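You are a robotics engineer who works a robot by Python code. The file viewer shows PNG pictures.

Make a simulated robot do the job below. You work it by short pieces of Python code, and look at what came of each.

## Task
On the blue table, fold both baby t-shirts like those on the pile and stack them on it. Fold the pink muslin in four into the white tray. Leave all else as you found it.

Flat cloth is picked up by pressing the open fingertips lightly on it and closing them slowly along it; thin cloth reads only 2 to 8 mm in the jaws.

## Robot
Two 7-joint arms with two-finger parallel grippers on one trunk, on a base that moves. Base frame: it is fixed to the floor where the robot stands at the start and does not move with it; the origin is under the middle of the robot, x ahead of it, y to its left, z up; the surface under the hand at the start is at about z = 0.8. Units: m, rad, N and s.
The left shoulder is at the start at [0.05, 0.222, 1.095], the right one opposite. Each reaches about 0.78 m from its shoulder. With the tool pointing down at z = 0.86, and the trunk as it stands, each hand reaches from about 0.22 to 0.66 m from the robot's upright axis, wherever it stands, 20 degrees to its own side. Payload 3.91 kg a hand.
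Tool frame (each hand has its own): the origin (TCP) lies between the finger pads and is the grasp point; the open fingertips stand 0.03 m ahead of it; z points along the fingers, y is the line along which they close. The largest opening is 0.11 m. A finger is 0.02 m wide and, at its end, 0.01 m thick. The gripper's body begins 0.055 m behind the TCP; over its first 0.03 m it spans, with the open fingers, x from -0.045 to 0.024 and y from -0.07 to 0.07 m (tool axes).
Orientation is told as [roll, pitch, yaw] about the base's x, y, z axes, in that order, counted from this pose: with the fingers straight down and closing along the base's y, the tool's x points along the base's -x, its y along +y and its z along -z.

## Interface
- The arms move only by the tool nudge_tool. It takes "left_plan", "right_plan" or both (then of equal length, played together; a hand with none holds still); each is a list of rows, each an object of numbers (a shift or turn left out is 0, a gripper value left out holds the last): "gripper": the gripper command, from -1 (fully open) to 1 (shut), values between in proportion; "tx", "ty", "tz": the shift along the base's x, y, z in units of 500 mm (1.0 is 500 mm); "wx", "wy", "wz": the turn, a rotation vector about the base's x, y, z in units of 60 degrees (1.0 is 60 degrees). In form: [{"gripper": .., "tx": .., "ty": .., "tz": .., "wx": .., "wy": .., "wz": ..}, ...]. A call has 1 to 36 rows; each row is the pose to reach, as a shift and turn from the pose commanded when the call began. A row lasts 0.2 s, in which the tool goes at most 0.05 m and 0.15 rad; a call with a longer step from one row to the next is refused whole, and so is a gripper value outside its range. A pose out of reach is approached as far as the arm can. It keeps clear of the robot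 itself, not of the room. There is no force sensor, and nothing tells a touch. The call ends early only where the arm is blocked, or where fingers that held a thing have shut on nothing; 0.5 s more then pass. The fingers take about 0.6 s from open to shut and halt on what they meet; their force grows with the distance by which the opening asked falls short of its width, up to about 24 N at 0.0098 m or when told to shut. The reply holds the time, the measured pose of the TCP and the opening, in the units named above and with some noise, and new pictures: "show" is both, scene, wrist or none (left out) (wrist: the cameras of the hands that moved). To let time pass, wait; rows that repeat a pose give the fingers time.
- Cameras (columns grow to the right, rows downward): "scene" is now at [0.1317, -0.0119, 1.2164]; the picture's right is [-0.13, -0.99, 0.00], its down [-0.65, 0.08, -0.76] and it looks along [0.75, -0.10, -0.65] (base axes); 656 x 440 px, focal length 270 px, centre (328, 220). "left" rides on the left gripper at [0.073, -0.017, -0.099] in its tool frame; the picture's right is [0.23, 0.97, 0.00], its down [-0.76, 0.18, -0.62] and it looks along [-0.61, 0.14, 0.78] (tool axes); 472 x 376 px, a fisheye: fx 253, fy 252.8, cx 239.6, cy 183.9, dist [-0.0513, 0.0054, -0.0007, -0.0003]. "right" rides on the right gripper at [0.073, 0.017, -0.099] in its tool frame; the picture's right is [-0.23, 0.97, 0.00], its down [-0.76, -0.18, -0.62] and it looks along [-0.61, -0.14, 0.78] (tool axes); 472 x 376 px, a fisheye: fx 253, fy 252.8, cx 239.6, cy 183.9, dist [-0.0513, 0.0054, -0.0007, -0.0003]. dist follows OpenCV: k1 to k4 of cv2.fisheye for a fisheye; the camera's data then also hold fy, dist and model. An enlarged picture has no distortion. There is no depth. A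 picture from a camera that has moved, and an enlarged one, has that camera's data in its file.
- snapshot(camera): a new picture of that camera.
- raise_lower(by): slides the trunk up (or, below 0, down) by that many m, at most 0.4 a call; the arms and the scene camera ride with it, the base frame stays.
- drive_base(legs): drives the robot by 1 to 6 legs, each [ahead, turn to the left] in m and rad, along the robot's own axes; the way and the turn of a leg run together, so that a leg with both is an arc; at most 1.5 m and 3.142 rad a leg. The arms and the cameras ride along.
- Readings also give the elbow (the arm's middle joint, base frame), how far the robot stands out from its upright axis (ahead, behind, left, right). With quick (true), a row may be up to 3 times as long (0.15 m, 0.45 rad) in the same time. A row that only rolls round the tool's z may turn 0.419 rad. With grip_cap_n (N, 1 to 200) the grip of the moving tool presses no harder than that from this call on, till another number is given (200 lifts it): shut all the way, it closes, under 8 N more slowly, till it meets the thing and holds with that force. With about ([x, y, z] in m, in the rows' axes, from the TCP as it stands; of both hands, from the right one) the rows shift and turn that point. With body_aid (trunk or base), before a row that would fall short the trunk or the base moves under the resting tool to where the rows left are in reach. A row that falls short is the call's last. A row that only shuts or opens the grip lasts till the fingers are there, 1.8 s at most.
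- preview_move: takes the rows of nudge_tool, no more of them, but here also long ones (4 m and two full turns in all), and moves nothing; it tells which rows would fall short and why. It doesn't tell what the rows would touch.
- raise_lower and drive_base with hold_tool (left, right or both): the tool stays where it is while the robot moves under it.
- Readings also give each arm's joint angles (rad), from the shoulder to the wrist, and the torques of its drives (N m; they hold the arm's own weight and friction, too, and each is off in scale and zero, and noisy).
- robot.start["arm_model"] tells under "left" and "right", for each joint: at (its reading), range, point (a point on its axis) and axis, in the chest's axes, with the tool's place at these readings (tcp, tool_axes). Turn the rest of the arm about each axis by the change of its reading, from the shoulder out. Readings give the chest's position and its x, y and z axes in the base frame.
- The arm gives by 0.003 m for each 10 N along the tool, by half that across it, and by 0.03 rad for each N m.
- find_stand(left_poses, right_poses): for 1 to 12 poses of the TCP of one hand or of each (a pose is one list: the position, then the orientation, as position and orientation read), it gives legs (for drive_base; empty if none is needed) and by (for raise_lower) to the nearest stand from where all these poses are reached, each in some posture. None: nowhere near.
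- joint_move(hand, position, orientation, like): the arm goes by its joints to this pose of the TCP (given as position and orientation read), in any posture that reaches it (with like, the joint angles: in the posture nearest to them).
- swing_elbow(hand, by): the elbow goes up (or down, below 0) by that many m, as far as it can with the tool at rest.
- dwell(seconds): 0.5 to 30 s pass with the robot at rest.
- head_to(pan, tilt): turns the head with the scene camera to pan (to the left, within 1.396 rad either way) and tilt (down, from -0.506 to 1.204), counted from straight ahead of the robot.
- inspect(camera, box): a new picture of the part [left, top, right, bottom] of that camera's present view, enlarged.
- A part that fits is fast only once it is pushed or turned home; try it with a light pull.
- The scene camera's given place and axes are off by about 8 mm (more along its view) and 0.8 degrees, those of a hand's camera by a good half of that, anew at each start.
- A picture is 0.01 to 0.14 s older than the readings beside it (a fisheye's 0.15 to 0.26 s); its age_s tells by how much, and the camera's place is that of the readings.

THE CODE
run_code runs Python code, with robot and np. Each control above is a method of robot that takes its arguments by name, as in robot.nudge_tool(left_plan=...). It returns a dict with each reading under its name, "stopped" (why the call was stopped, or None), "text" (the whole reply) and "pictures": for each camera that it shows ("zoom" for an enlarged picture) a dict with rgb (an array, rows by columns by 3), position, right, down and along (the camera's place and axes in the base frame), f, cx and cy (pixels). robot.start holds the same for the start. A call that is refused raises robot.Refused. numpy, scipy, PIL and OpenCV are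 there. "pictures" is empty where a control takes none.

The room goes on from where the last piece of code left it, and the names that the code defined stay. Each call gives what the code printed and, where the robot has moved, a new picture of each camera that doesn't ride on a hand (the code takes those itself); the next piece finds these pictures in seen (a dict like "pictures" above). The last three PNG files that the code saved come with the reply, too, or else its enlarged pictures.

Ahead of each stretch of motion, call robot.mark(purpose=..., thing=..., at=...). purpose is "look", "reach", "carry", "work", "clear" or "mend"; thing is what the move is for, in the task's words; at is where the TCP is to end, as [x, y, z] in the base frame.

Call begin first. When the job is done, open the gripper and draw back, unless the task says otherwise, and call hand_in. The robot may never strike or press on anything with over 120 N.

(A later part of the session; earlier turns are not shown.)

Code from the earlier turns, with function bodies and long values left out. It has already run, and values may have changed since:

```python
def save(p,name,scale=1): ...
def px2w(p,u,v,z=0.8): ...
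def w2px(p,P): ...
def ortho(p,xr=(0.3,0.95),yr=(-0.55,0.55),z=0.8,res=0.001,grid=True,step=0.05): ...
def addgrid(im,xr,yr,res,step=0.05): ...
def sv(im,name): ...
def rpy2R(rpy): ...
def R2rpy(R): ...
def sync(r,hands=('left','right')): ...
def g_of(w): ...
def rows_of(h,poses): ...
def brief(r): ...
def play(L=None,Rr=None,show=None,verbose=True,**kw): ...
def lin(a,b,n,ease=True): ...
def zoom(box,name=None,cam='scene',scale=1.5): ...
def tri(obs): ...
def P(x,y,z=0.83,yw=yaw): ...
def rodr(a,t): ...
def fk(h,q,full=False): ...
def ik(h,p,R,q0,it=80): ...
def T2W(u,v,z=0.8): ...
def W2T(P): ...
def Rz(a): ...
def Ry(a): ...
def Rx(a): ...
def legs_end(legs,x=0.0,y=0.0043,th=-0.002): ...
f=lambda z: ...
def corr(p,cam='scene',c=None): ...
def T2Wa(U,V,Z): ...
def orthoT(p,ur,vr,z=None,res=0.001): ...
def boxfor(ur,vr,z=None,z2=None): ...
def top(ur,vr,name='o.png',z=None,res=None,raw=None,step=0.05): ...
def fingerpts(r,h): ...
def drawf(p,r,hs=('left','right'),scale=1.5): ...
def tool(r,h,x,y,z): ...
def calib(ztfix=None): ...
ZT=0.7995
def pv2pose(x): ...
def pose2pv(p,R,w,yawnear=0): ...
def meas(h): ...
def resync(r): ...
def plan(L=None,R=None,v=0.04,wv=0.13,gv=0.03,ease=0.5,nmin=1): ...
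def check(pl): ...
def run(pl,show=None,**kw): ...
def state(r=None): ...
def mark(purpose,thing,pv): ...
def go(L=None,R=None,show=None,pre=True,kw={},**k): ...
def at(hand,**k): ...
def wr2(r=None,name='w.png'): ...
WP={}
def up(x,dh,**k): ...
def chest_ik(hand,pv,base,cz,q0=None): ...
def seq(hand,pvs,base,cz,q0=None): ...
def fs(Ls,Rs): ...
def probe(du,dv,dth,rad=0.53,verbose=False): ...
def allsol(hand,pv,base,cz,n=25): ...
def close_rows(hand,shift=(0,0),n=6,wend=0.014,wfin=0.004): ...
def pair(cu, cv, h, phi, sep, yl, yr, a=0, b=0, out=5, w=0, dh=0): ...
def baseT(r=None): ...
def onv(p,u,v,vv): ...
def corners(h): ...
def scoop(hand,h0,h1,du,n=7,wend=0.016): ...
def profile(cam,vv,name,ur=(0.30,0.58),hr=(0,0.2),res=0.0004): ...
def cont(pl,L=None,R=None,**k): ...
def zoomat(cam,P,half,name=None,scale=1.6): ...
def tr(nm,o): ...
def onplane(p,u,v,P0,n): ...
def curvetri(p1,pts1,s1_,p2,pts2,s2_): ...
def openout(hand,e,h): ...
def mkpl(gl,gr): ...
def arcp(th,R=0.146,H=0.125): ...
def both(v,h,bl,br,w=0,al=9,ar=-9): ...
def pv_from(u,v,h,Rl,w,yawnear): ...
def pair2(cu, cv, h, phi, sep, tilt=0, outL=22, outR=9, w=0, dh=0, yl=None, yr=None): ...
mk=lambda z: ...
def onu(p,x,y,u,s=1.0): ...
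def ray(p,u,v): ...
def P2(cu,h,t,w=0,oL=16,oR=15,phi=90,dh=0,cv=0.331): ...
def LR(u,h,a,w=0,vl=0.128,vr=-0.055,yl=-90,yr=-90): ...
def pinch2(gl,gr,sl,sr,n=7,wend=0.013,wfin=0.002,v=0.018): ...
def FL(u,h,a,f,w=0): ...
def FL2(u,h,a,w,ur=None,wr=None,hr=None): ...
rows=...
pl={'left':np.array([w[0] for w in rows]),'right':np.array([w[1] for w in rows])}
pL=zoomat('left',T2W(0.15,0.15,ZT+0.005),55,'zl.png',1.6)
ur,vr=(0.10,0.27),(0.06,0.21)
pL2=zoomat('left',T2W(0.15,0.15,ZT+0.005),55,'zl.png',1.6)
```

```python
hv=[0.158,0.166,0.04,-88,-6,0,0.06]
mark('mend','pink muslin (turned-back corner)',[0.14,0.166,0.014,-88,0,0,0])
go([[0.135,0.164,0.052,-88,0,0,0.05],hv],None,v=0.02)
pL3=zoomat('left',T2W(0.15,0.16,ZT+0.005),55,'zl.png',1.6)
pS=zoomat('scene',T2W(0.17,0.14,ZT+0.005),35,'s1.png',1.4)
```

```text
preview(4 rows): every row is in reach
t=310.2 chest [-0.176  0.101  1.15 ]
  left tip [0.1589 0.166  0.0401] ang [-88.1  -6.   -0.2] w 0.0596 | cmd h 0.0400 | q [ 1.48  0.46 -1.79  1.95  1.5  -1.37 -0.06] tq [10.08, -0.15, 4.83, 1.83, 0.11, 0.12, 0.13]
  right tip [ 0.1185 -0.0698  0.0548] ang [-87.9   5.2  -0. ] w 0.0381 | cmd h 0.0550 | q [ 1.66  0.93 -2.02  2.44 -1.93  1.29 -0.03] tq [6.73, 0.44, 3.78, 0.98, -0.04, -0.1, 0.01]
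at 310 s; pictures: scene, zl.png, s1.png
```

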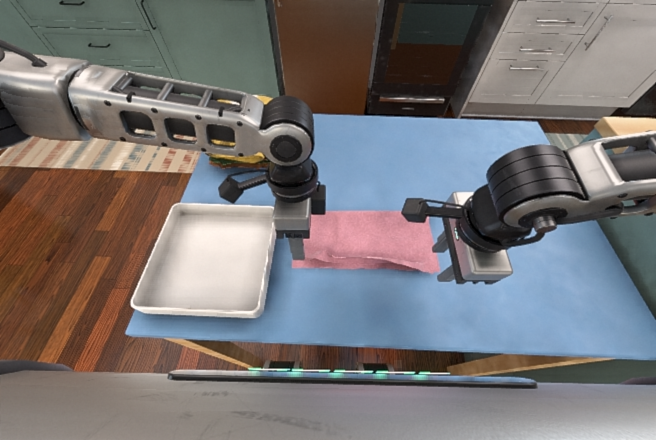

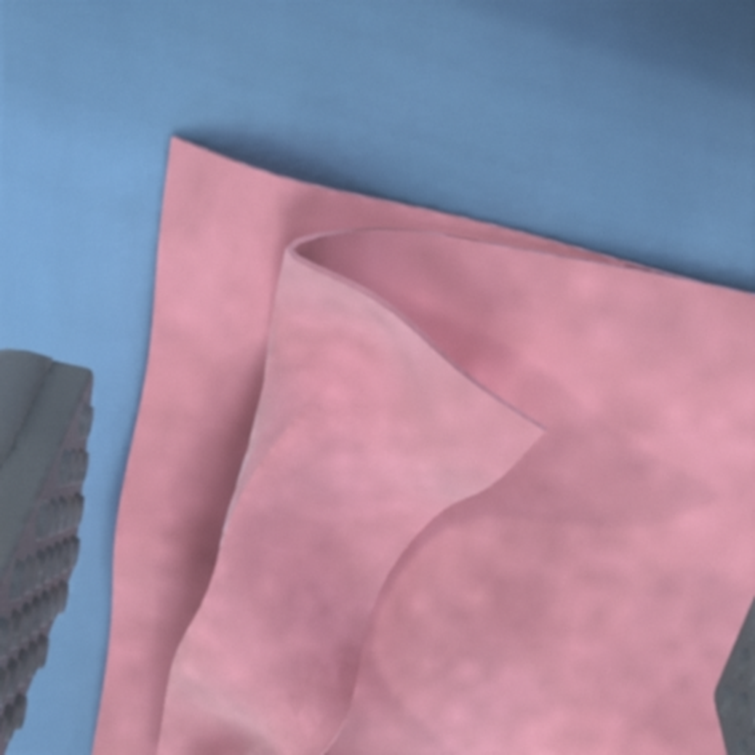

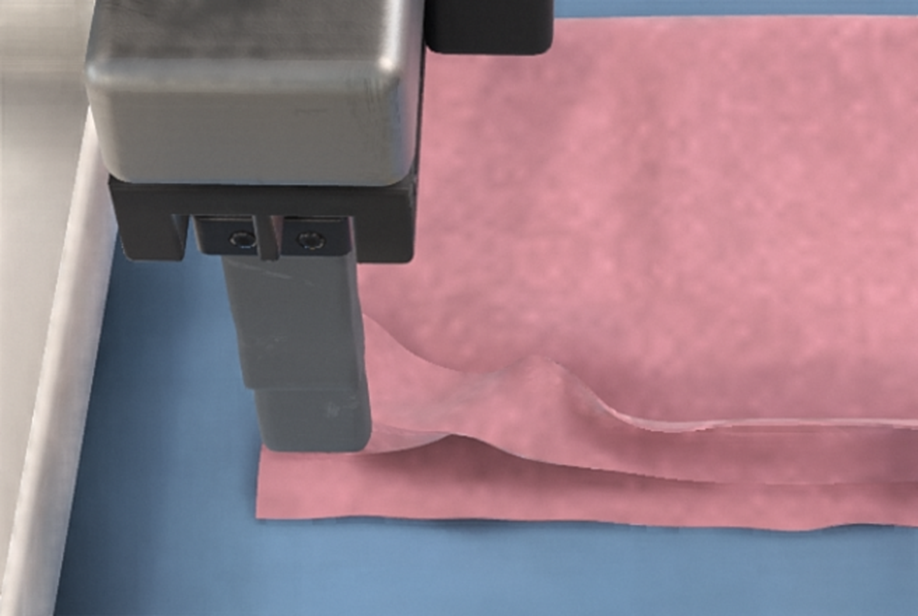

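```python
tr('tip',[(pL2,563,355,1.6),(pL3,546,430,1.6)])
tr('crease end',[(pL2,334,207,1.6),(pL3,289,247,1.6)])
tr('bottom corner',[(pL2,212,117,1.6),(pL3,172,136,1.6),(pS,257,517,1.4)])
tr('bottom corner L only',[(pL2,212,117,1.6),(pL3,172,136,1.6)])
tr('flap edge kink',[(pL2,490,410,1.6),(pL3,482,492,1.6)])
pL4=zoomat('left',T2W(0.19,0.16,ZT+0.005),95,None)
ur,vr=(0.10,0.27),(0.06,0.21)
sv(addgrid(orthoT(pL4,ur,vr,ZT+0.002,0.00022),ur,vr,0.00022,0.01),'o.png')
```

```text
tip [0.166  0.1694 0.0183] [array([-0. ,  0.1]), array([ 0.1, -0. ])]
crease end [0.136  0.1771 0.0106] [array([-0.1,  1. ]), array([ 0.2, -1.1])]
bottom corner [0.1217 0.1807 0.0018] [array([0.1, 2.2]), array([3.2, 4.6]), array([-3.3,  2.6])]
bottom corner L only [0.1213 0.1815 0.0028] [array([ 0.1, -0.7]), array([-0. ,  0.8])]
flap edge kink [0.1619 0.1596 0.0157] [array([-0.1,  0.9]), array([ 0.2, -0.9])]
at 310 s; pictures: o.png
```

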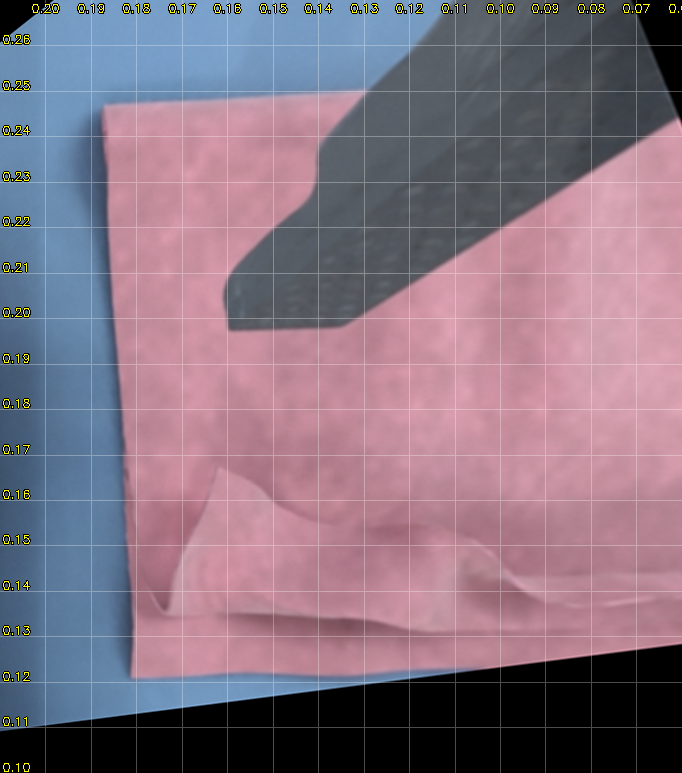

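```python
def Lp(un,uf,h,a): return [(un+uf)/2,0.167,h,-88,a,0,max(uf-un,0)]
pl=plan([Lp(0.124,0.182,0.022,-6),Lp(0.124,0.181,0.0095,-6)],None,v=0.018)
rows=[Lp(0.125,0.174,0.0095,-6),Lp(0.126,0.167,0.010,-6),Lp(0.127,0.160,0.011,-5),Lp(0.128,0.153,0.012,-4),Lp(0.129,0.147,0.0135,-3),Lp(0.130,0.143,0.015,-2),Lp(0.137,0.137,0.016,0)]
pl={'left':np.vstack([pl['left'],rows])}
if check(pl): run(pl)
pL3=zoomat('left',T2W(0.145,0.16,ZT+0.01),60,'zl.png',1.6)
pS=zoomat('scene',T2W(0.17,0.14,ZT+0.005),35,'s1.png',1.4)
```

```text
preview(10 rows): every row is in reach
t=312.5 chest [-0.176  0.101  1.15 ]
  left tip [0.138  0.1667 0.0158] ang [-88.    0.   -0.1] w 0.0015 | cmd h 0.0160 | q [ 1.44  0.47 -1.86  2.08  1.29 -1.33  0.11] tq [10.23, -0.01, 4.36, 2.04, 0.07, -0.04, 0.12]
  right tip [ 0.1184 -0.0698  0.0548] ang [-87.9   5.2  -0. ] w 0.0381 | cmd h 0.0550 | q [ 1.66  0.93 -2.02  2.44 -1.93  1.29 -0.03] tq [6.61, 0.41, 3.77, 1.35, -0.05, -0.09, 0.03]
at 313 s; pictures: scene, zl.png, s1.png
```

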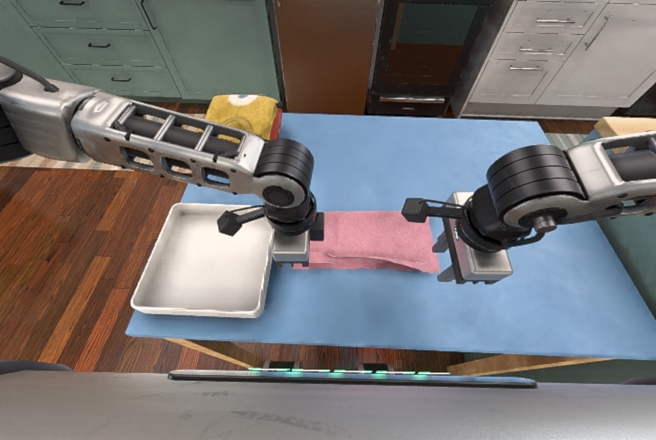

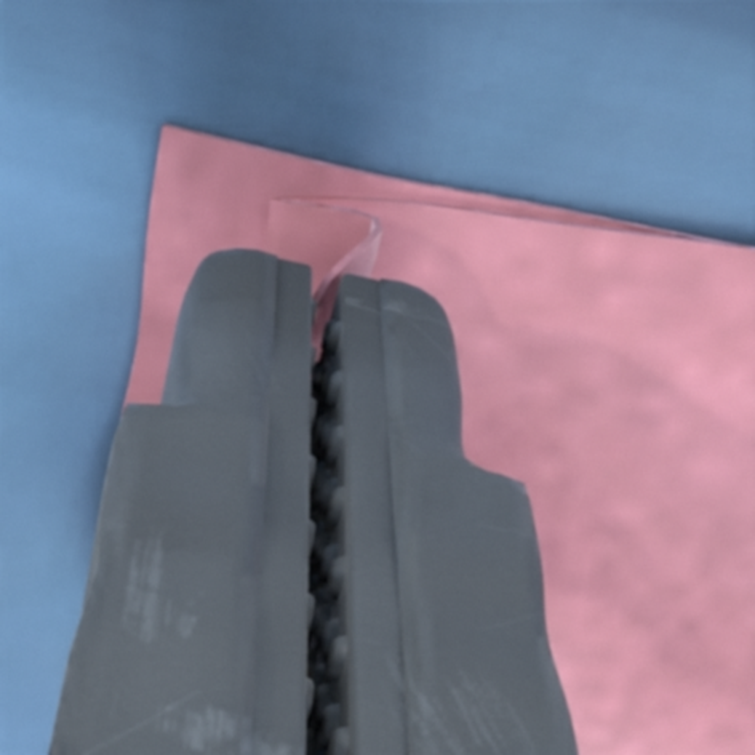

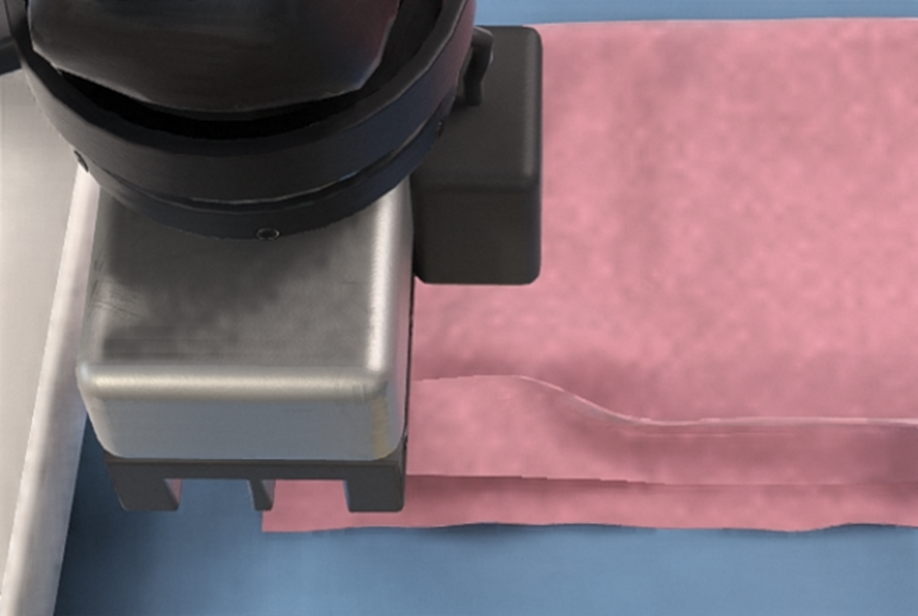

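```python
L=[[0.138,0.169,0.036,-88,6,0,0],[0.129,0.173,0.038,-88,14,0,0],[0.120,0.175,0.022,-88,20,0,0],[0.118,0.175,0.010,-88,22,0,0]]
go(L,None,v=0.014)
pL3=zoomat('left',T2W(0.145,0.16,ZT+0.01),70,'zl.png',1.6)
top((0.05,0.35),(-0.15,0.25),'t.png',z=ZT+0.004,step=0.02)
```

```text
preview(7 rows): every row is in reach
t=314.4 chest [-0.176  0.101  1.151]
  left tip [0.119 0.175 0.01 ] ang [-87.8  22.1   0.2] w 0.0011 | cmd h 0.0100 | q [ 1.4   0.4  -2.04  2.35  0.73 -1.5   0.55] tq [8.16, -0.48, 3.79, 2.59, -0.14, -0.02, 0.03]
  right tip [ 0.1185 -0.0698  0.0548] ang [-87.9   5.2  -0. ] w 0.0381 | cmd h 0.0550 | q [ 1.66  0.93 -2.02  2.44 -1.93  1.29 -0.03] tq [6.79, 0.52, 3.62, 1.24, -0.01, -0.12, 0.01]
at 314 s; pictures: scene, zl.png, t.png
```

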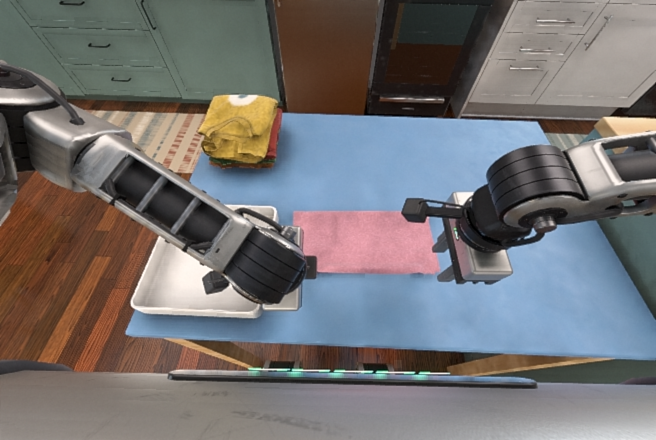

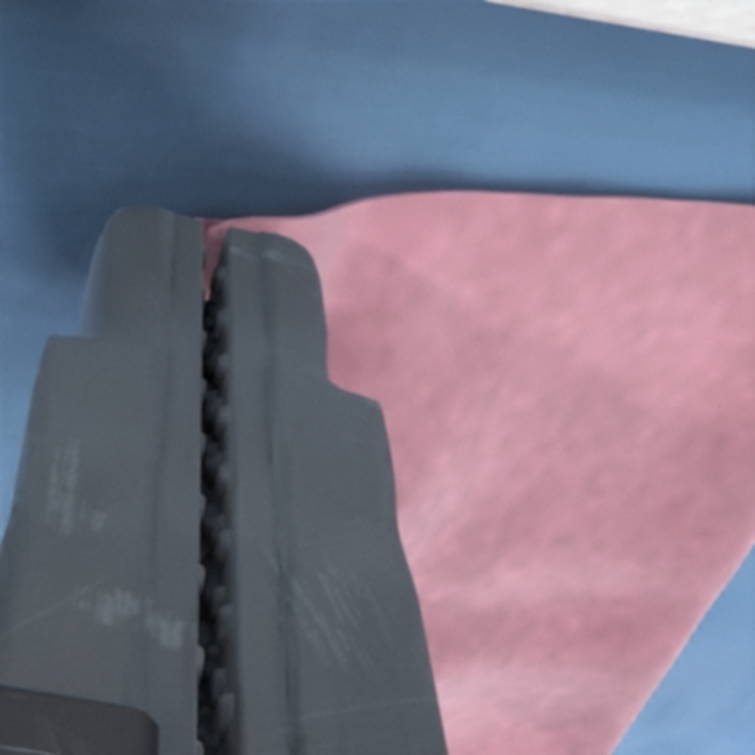

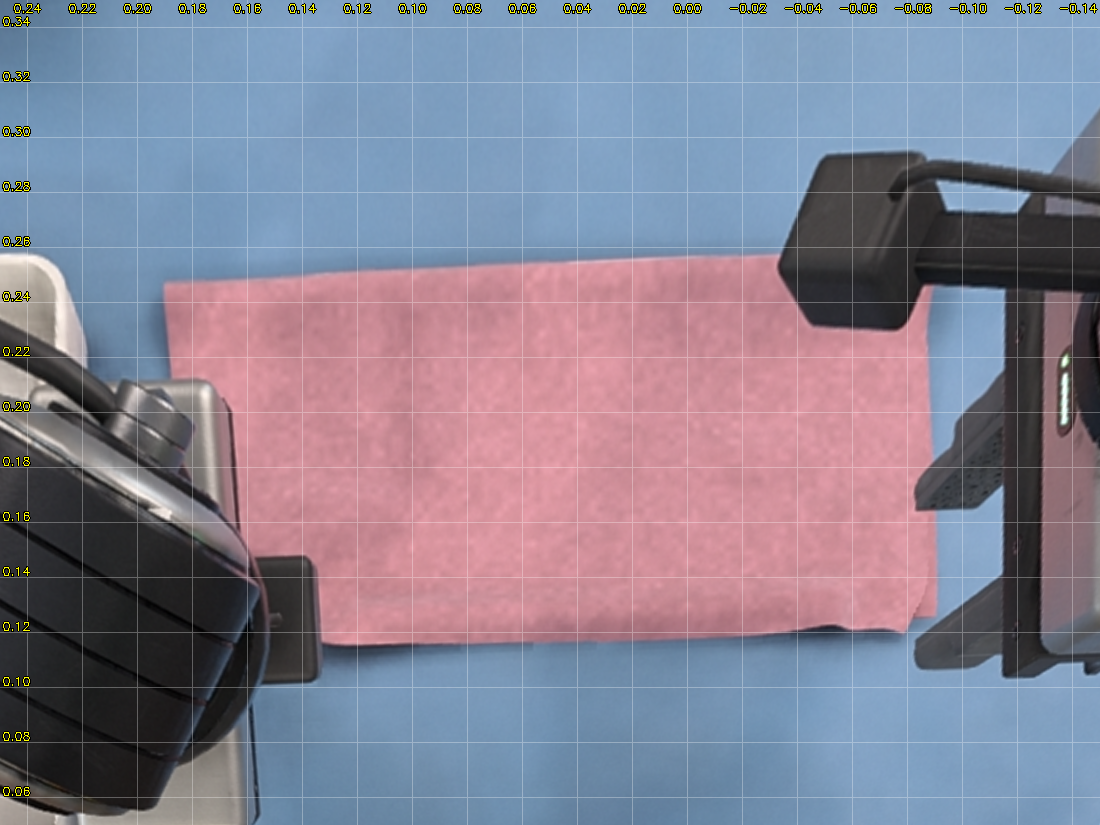

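```python
for h in ('left','right'): print(h,[j['range'] for j in robot.start['arm_model'][h]['joints']] if 'joints' in robot.start['arm_model'][h] else robot.start['arm_model'][h].keys())
def D(cu,cv,h,phi,tilt=0,oL=3,oR=3,w=0,flip=-180,sep=0.105): return pair2(cu,cv,h,phi,sep,tilt,oL,oR,w,0,yl=phi-180,yr=phi-180+flip)
for flip,o in ((-180,3),(0,13)):
    way=[D(0.188,0.05,0.05,182,0,o,o,0.05,flip),D(0.188,0.05,0.0,182,0,o,o,0.05,flip),D(0.188,0.07,0.16,182,0,o,o,0,flip),D(0.15,0.22,0.19,135,0,o,o,0,flip),D(0.085,0.325,0.17,90,-15,o,o,0,flip),D(0.08,0.325,0.135,90,-20,o,o,0,flip),D(0.15,0.325,0.08,90,-20,o,o,0,flip),D(0.19,0.325,0.012,90,-15,o,o,0,flip)]
    pl=plan([w[0] for w in way],[w[1] for w in way],v=0.04,wv=0.2); print(flip,len(pl['left'])); check(pl)
    seq('right',[w[1] for w in way],(-0.176,0.101,1.2),1.15); seq('left',[w[0] for w in way],(-0.176,0.101,1.2),1.15)
```

```text
left dict_keys(['at', 'range', 'point', 'axis', 'slides', 'tcp', 'tool_axes'])
right dict_keys(['at', 'range', 'point', 'axis', 'slides', 'tcp', 'tool_axes'])
-180 29
preview(29 rows): right hand would fall short: row 25, 26, 27, 28, 29 (row 25: joint 7 at its end (1 is at the shoulder); short by 0.03 m and 0.017 rad; another posture of the arm reaches the last pose; with body_aid the robot looks for a place from which the rows are in reach)
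right
   (-0.176, 0.101, 1.2)
   [ 1.5  0.4 -1.8  1.7 -1.6  1.4  1.3] e0.000
   [ 1.4  0.4 -1.8  1.6 -1.7  1.3  1.3] e0.000
   [ 1.7  0.4 -1.6  1.7 -1.4  1.6  1.3] e0.000
   [ 1.8  0.1 -1.6  1.6 -1.3  1.5  2.3] e0.000
   [ 2.1 -0.3 -2.   1.5 -0.6  1.1  3. ] e0.000
   [ 2.  -0.3 -2.   1.4 -0.6  1.1  2.9] e0.000
   [ 1.8 -0.4 -2.1  1.1 -0.7  1.2  2.7] e0.000
   [ 1.5 -0.4 -2.   0.9 -1.   1.2  2.7] e0.000
left
   (-0.176, 0.101, 1.2)
   [ 1.1  0.1 -1.5  1.8  1.1 -1.7  1.7] e0.000
   [ 1.1  0.1 -1.6  1.8  1.  -1.7  1.7] e0.000
   [ 1.3  0.1 -1.2  1.9  1.4 -2.   1.8] e0.000
   [ 1.2  0.8 -1.   2.4  1.7 -2.   0.8] e0.000
   [ 1.   1.2 -0.8  2.3  1.8 -2.  -0.5] e0.000
   [ 0.9  1.2 -0.9  2.2  1.8 -1.9 -0.6] e0.000
   [ 0.9  1.  -0.9  1.9  1.6 -1.9 -0.7] e0.000
   [ 0.8  0.9 -1.   1.8  1.4 -1.8 -0.9] e0.000
0 29
preview(29 rows): every row is in reach
right
   (-0.176, 0.101, 1.2)
   [ 1.6  0.3 -1.9  1.5 -1.3  1.4 -2. ] e0.000
   [ 1.5  0.3 -1.9  1.4 -1.4  1.3 -2.1] e0.000
   [ 1.8  0.3 -1.8  1.5 -1.2  1.6 -2. ] e0.000
   [ 1.9  0.1 -1.7  1.6 -1.1  1.3 -1. ] e0.000
   [ 1.9 -0.1 -1.8  1.6 -0.9  1.   0. ] e0.000
   [ 1.8 -0.1 -1.9  1.6 -0.9  1.  -0. ] e0.000
   [ 1.7 -0.2 -1.9  1.3 -1.   1.1 -0.3] e0.000
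   [ 1.5 -0.2 -2.   1.1 -1.   1.  -0.4] e0.000
left
   (-0.176, 0.101, 1.2)
   [ 1.1  0.1 -1.5  1.9  0.9 -1.8  1.8] e0.000
   [ 1.   0.1 -1.6  1.9  0.8 -1.7  1.8] e0.000
   [ 1.3  0.1 -1.3  2.1  1.2 -2.   1.9] e0.000
   [ 1.3  0.9 -1.   2.5  1.6 -1.8  0.7] e0.007
   [ 1.   1.4 -0.9  2.2  1.9 -1.8 -0.7] e0.000
   [ 1.   1.4 -1.   2.2  1.9 -1.7 -0.7] e0.000
   [ 0.9  1.1 -1.   1.9  1.7 -1.7 -0.8] e0.000
   [ 0.9  1.  -1.1  1.7  1.5 -1.6 -1. ] e0.000
at 314 s; pictures: scene
```

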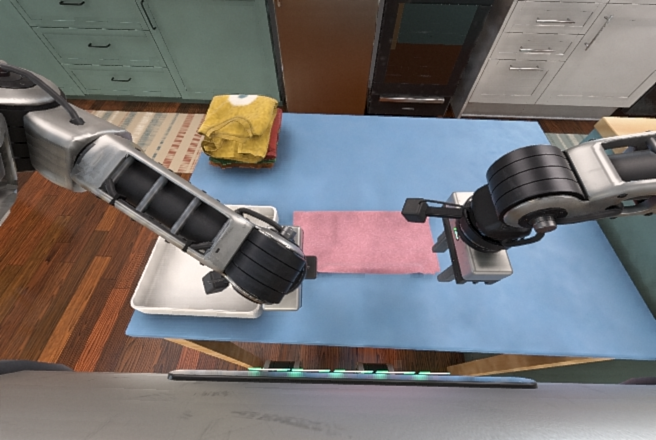

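```python
print(robot.start['arm_model']['right']['range'])
def D2(cu,cv,h,phi,tilt=0,oL=2,oR=2,w=0,lag=0,sep=0.105): return pair2(cu,cv,h,phi,sep,tilt,oL,oR,w,0,yl=phi-180,yr=phi-360+lag)
for oR,lag,t in ((8,8,-15),(12,8,-15),(8,14,-15),(12,12,-20),(8,5,-8)):
    way=[D2(0.188,0.05,0.05,182,0,2,2,0.05),D2(0.188,0.05,0.0,182,0,2,2,0.05),D2(0.188,0.07,0.16,182),D2(0.17,0.22,0.19,135,0,2,oR/2,0,lag/2),D2(0.09,0.325,0.17,90,t,2,oR,0,lag),D2(0.08,0.325,0.135,90,t,2,oR,0,lag),D2(0.15,0.325,0.08,90,t,2,oR,0,lag),D2(0.19,0.325,0.012,90,t,2,oR,0,lag)]
    pl=plan([w[0] for w in way],[w[1] for w in way],v=0.04,wv=0.2); print(oR,lag,t); check(pl)
print('along v')
for t in (-20,-30):
    way=[D2(0.188,0.05,0.05,182,0,2,2,0.05),D2(0.188,0.05,0.0,182,0,2,2,0.05),D2(0.188,0.07,0.16,182),D2(0.15,0.25,0.19,180,-t/2),D2(0.135,0.385,0.17,180,-t),D2(0.135,0.385,0.135,180,-t),D2(0.135,0.32,0.08,180,-t),D2(0.135,0.275,0.012,180,-t)]
    pl=plan([w[0] for w in way],[w[1] for w in way],v=0.04,wv=0.2); print(t); check(pl)
```

```text
[[-1.15192, 2.96706], [-0.40143, 2.56563], [-2.56563, 2.56563], [0.03491, 2.51327], [-2.86234, 2.86234], [-2.00713, 2.00713], [-3.00197, 3.00197]]
8 8 -15
preview(29 rows): every row is in reach
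12 8 -15
preview(29 rows): every row is in reach
8 14 -15
preview(29 rows): every row is in reach
12 12 -20
preview(29 rows): every row is in reach
8 5 -8
preview(29 rows): every row is in reach
along v
-20
preview(28 rows): left hand would fall short: row 22, 23, 24 (row 22: joint 4 at its end (1 is at the shoulder); short by 0.03 m and 0.035 rad; another posture of the arm reaches the last pose; with body_aid the robot looks for a place from which the rows are in reach)
right hand would fall short: row 23 (row 23: joint 2 at its end (1 is at the shoulder); short by 0.018 m and 0.0 rad; another posture of the arm reaches the last pose; with body_aid the robot looks for a place from which the rows are in reach)
-30
preview(28 rows): left hand would fall short: row 22, 23 (row 22: joint 4 at its end (1 is at the shoulder); short by 0.011 m and 0.017 rad; another posture of the arm reaches the last pose; with body_aid the robot looks for a place from which the rows are in reach)
at 314 s; pictures: scene
```

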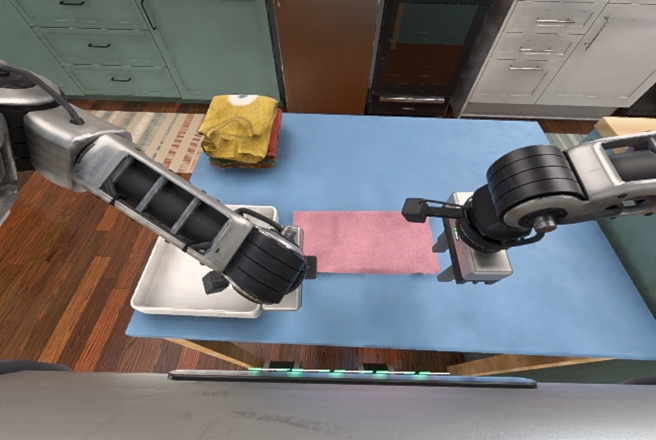

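```python
relL=[[0.118,0.175,0.0095,-88,21,0,0.016],[0.112,0.175,0.0085,-88,17,0,0.022],[0.102,0.175,0.009,-88,13,0,0.024],[0.097,0.174,0.02,-86,10,0,0.028]]
relR=[[0.122,-0.068,0.056,-90,5,0,0.04],[0.135,-0.064,0.058,-95,4,0,0.042],[0.153,-0.058,0.06,-102,3,0,0.044],[0.172,-0.052,0.062,-109,2,0,0.046]]
pl={'left':np.array(relL),'right':np.array(relR)}
hl,hr=D2(0.188,0.05,0.055,182,0,2,2,0.05)
pl=cont(pl,[[0.103,0.16,0.05,-70,6,0,0.035],[0.12,0.10,0.062,-28,3,0,0.045],hl],[[0.21,-0.03,0.064,-128,0,0,0.048],[0.245,0.02,0.062,-162,-2,0,0.05],hr],v=0.035,wv=0.135,ease=0.3)
mark('reach','pink muslin (middle of the half-folded strip)',up(hl,-0.055))
if check(pl): run(pl)
wr2()
pS=top((0.05,0.35),(-0.15,0.25),'t.png',z=ZT+0.002,step=0.02)
```

```text
preview(17 rows): every row is in reach
t=318.4 chest [-0.176  0.101  1.15 ]
  left tip [0.1367 0.0487 0.0548] ang [2.  2.  0.1] w 0.0511 | cmd h 0.0550 | q [ 1.34  0.09 -1.62  1.84  1.29 -1.58  1.78] tq [10.28, -1.19, 5.15, 2.07, 0.09, 0.16, 0.02]
  right tip [0.2409 0.0517 0.0549] ang [-178.2   -2.1    0. ] w 0.0492 | cmd h 0.0550 | q [ 1.59  0.4  -1.85  1.71 -1.55  1.31  1.28] tq [9.72, 0.66, 5.05, 0.46, 0.02, -0.1, 0.04]
at 318 s; pictures: scene, w.png, t.png
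```

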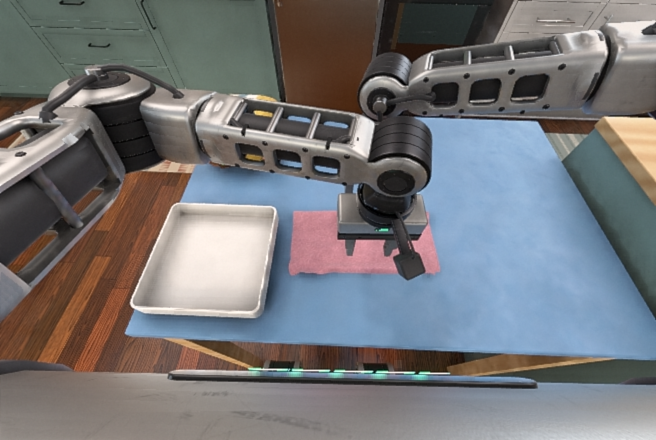

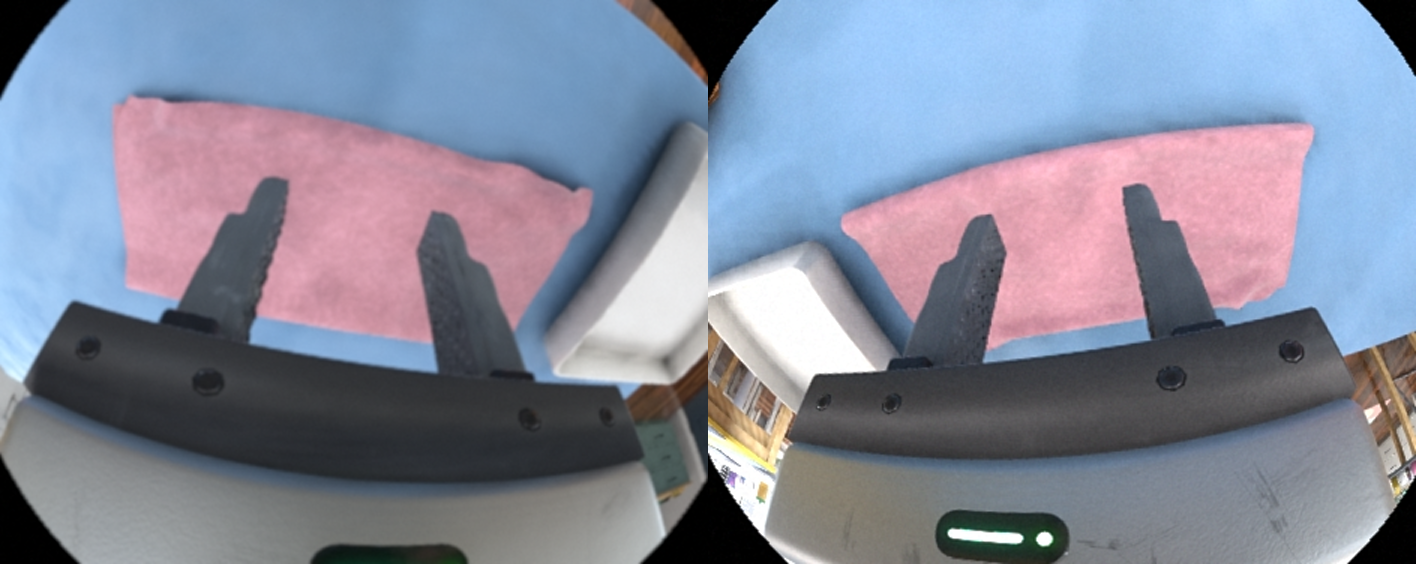

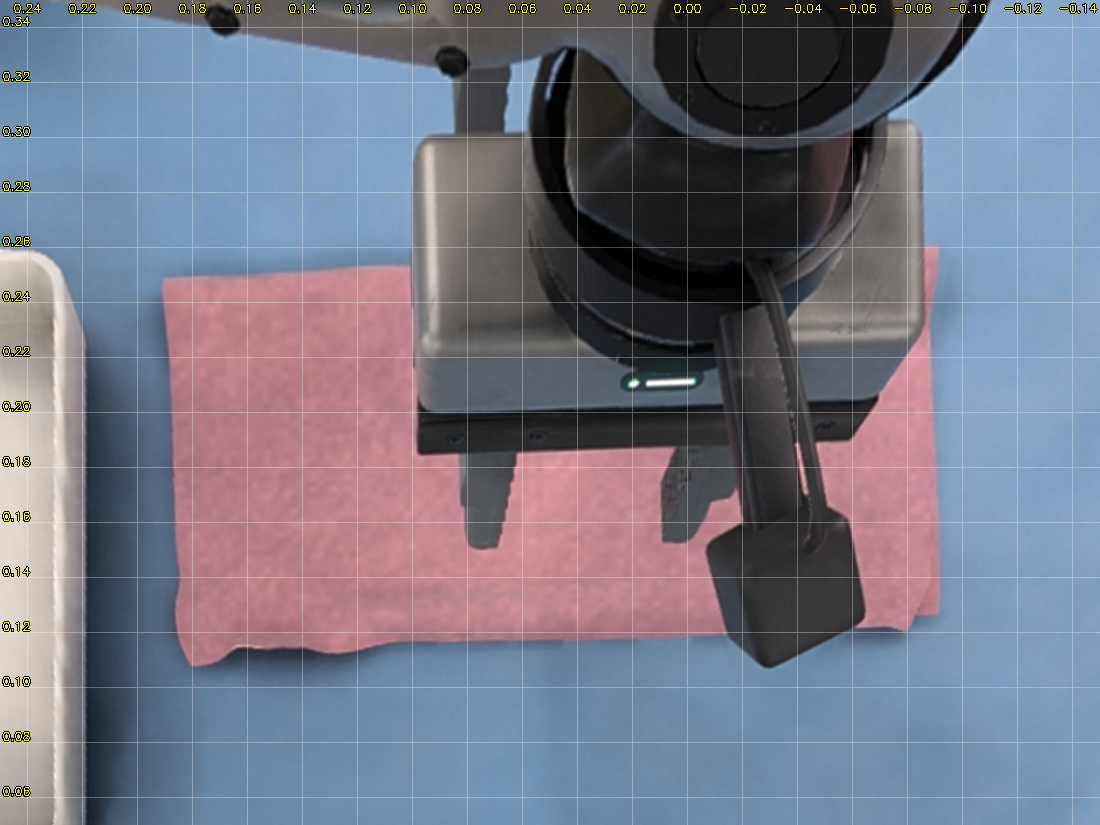

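```python
ur,vr=(0.09,0.28),(-0.11,0.21)
sv(np.vstack([addgrid(orthoT(WP[h],ur,vr,ZT+0.003,0.0004),ur,vr,0.0004,0.02) for h in ('left','right')]),'o.png')
pT=zoomat('scene',T2W(0.134,0.325,ZT+0.01),66,'s1.png',1.5)
ur,vr=(0.0,0.28),(0.19,0.46)
sv(np.hstack([addgrid(orthoT(pT,ur,vr,ZT+z,0.00042),ur,vr,0.00042,0.02) for z in (0.004,0.037)]),'t.png')
```

```text
at 318 s; pictures: o.png, s1.png, t.png
```

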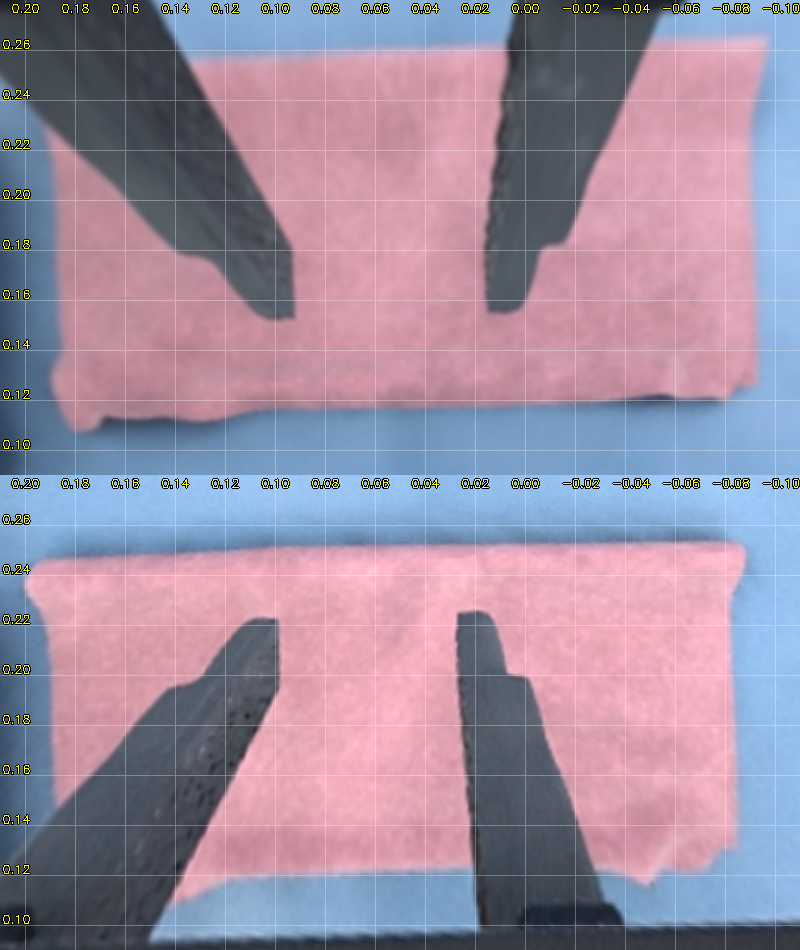

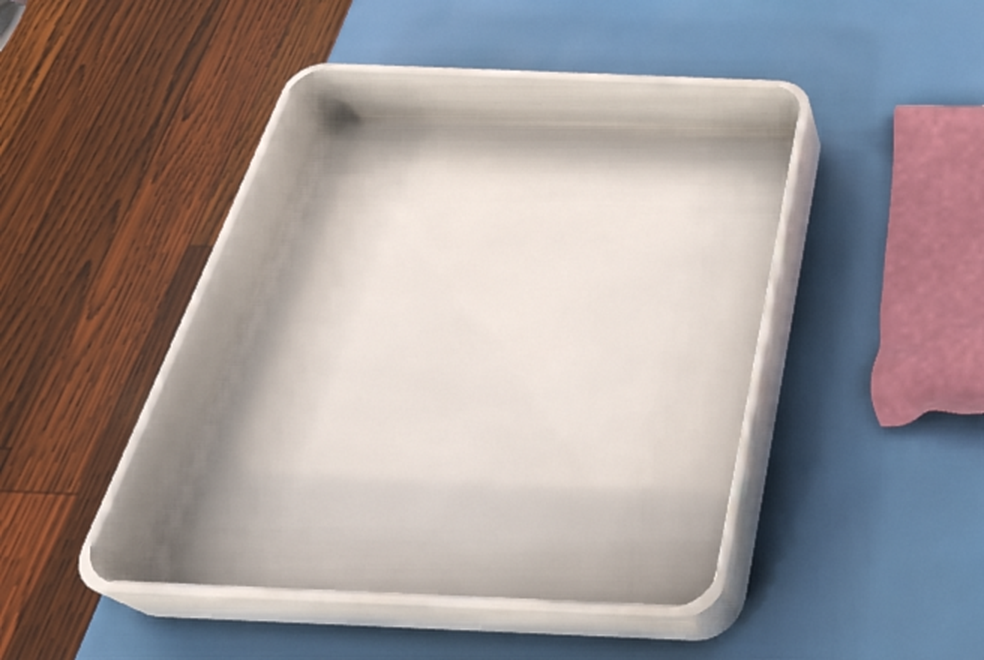

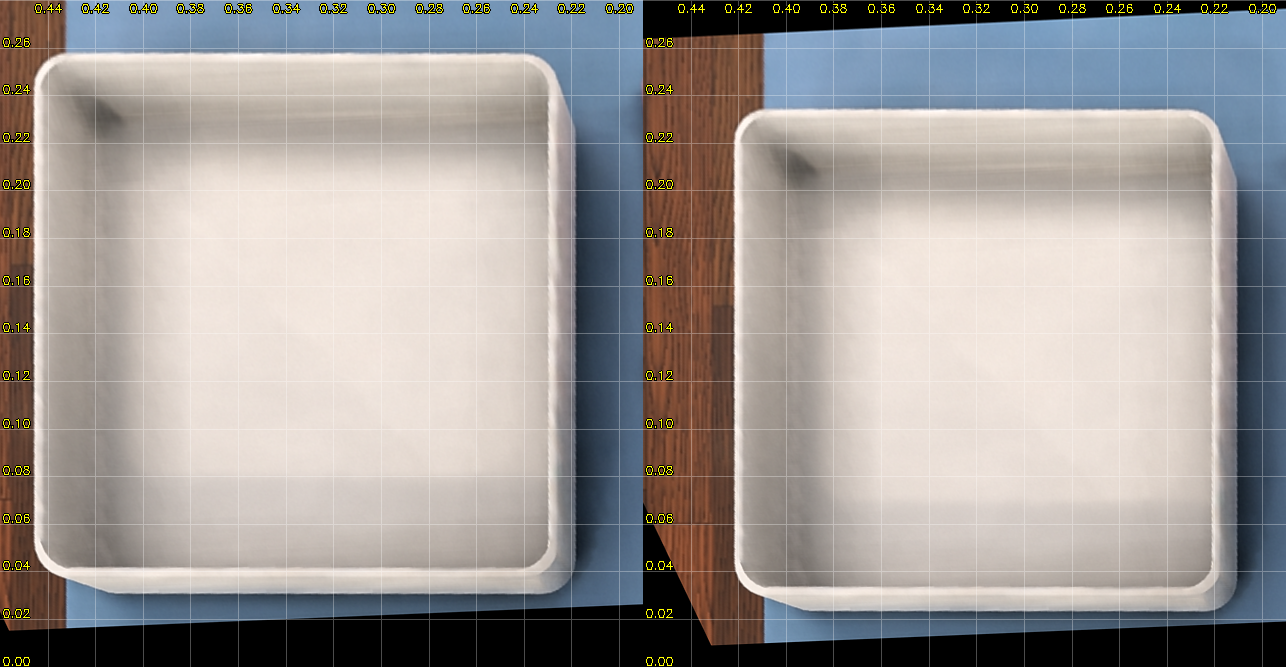

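```python
gl=[0.137,0.047,-0.0005,2,0.5,0,0.044]; gr=[0.241,0.051,-0.0005,-178,-0.5,0,0.044]
pl=pinch2(gl,gr,(0,0),(0,0),n=8,wend=0.013,wfin=0.003)
if check(pl): run(pl)
wr2()
zoomat('left',T2W(0.135,0.047,ZT+0.008),50,'zl.png',1.3); zoomat('right',T2W(0.243,0.051,ZT+0.008),50,'zr.png',1.3);
```

```text
preview(14 rows): every row is in reach
t=327.6 chest [-0.176  0.101  1.15 ]
  left tip [0.1376 0.0466 0.0023] ang [1.6 0.7 0.1] w 0.0089 | cmd h -0.0005 | q [ 1.24  0.08 -1.69  1.75  1.21 -1.5   1.72] tq [7.65, -2.26, 3.14, 1.65, 0.13, 0.31, 0.06]
  right tip [0.2415 0.0514 0.0021] ang [-178.2   -0.2    0.2] w 0.0041 | cmd h -0.0005 | q [ 1.5   0.38 -1.91  1.67 -1.68  1.22  1.31] tq [8.2, 1.19, 3.12, 0.13, -0.12, -0.1, 0.02]
at 328 s; pictures: scene, w.png, zl.png, zr.png
```

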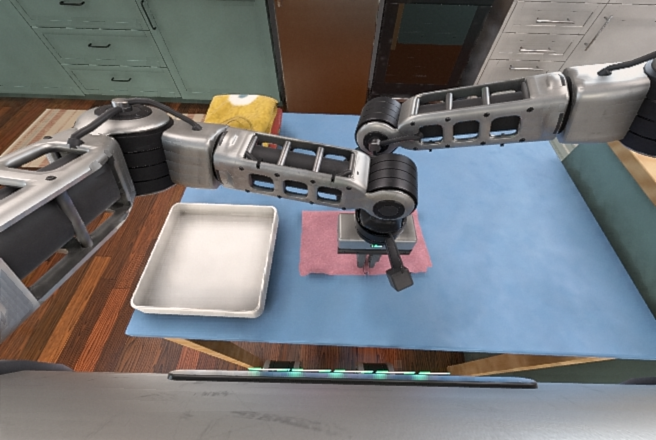

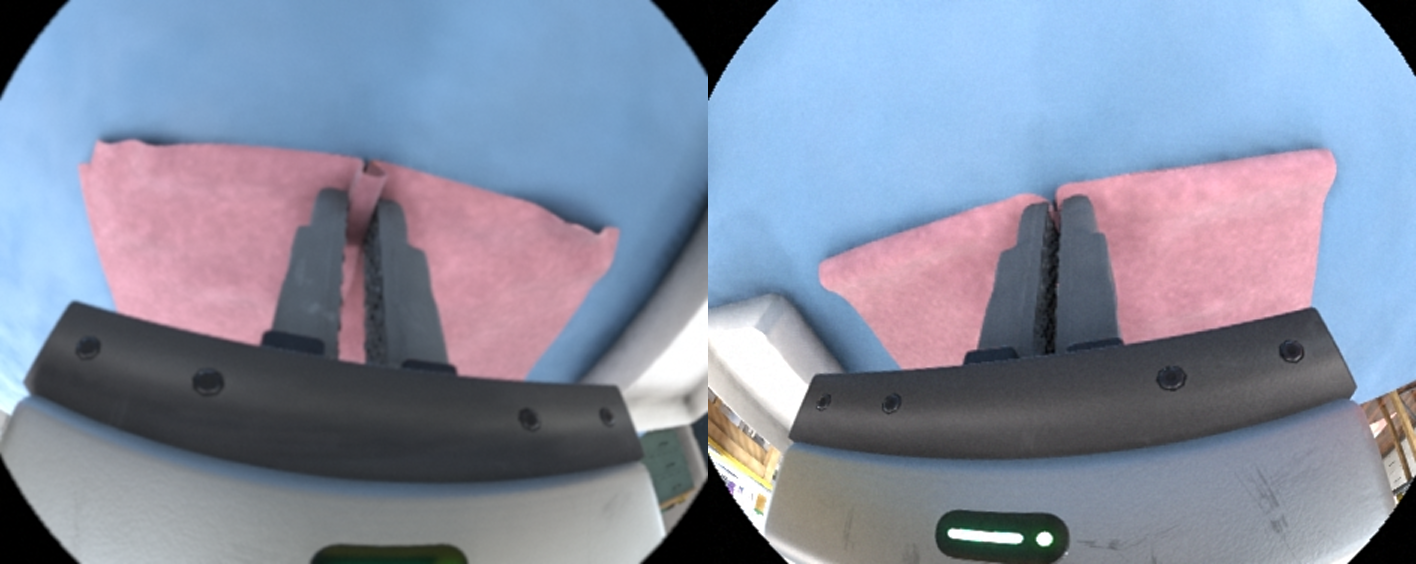

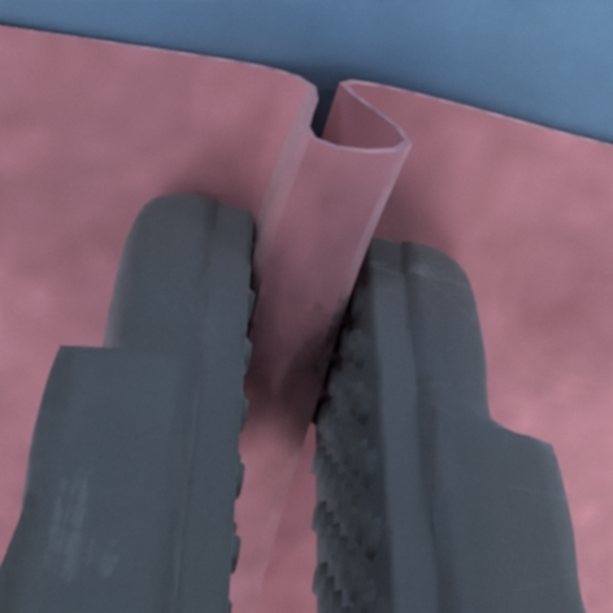

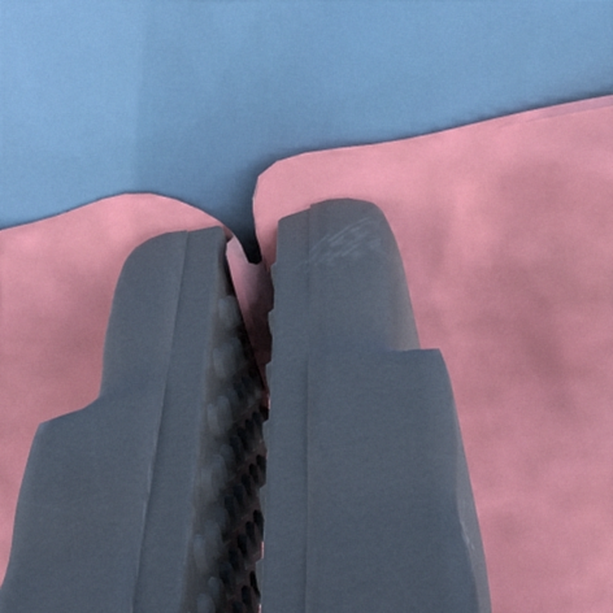

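```python
ur,vr=(0.09,0.28),(-0.11,0.21)
o1=addgrid(orthoT(WP['left'],ur,vr,ZT+0.003,0.0004),ur,vr,0.0004,0.02)
mark('work','pink muslin (second fold)',[0.137,0.06,0.17,2,0,0,0])
go([at('left',h=0.015),at('left',h=0.05,a=1.5)],[at('right',h=0.015),at('right',h=0.05,a=-1.5)],v=0.018)
wr2()
zoomat('left',T2W(0.135,0.047,ZT+0.04),60,'zl.png',1.3)
pS=zoomat('scene',T2W(0.14,0.047,ZT+0.025),50,'s1.png',1.5)
```

```text
preview(4 rows): every row is in reach
t=329.3 chest [-0.176  0.101  1.151]
  left tip [0.1381 0.0473 0.0499] ang [1.7 1.5 0.2] w 0.0089 | cmd h 0.0500 | q [ 1.32  0.08 -1.62  1.82  1.29 -1.57  1.76] tq [9.26, -1.55, 5.02, 1.97, 0.07, 0.12, 0.09]
  right tip [0.2412 0.0511 0.0501] ang [-178.2   -1.3    0.2] w 0.0026 | cmd h 0.0500 | q [ 1.58  0.41 -1.85  1.72 -1.58  1.3   1.3 ] tq [9.99, 0.98, 5.3, 0.35, 0.1, 0.03, -0.04]
at 329 s; pictures: scene, w.png, zl.png, s1.png
```

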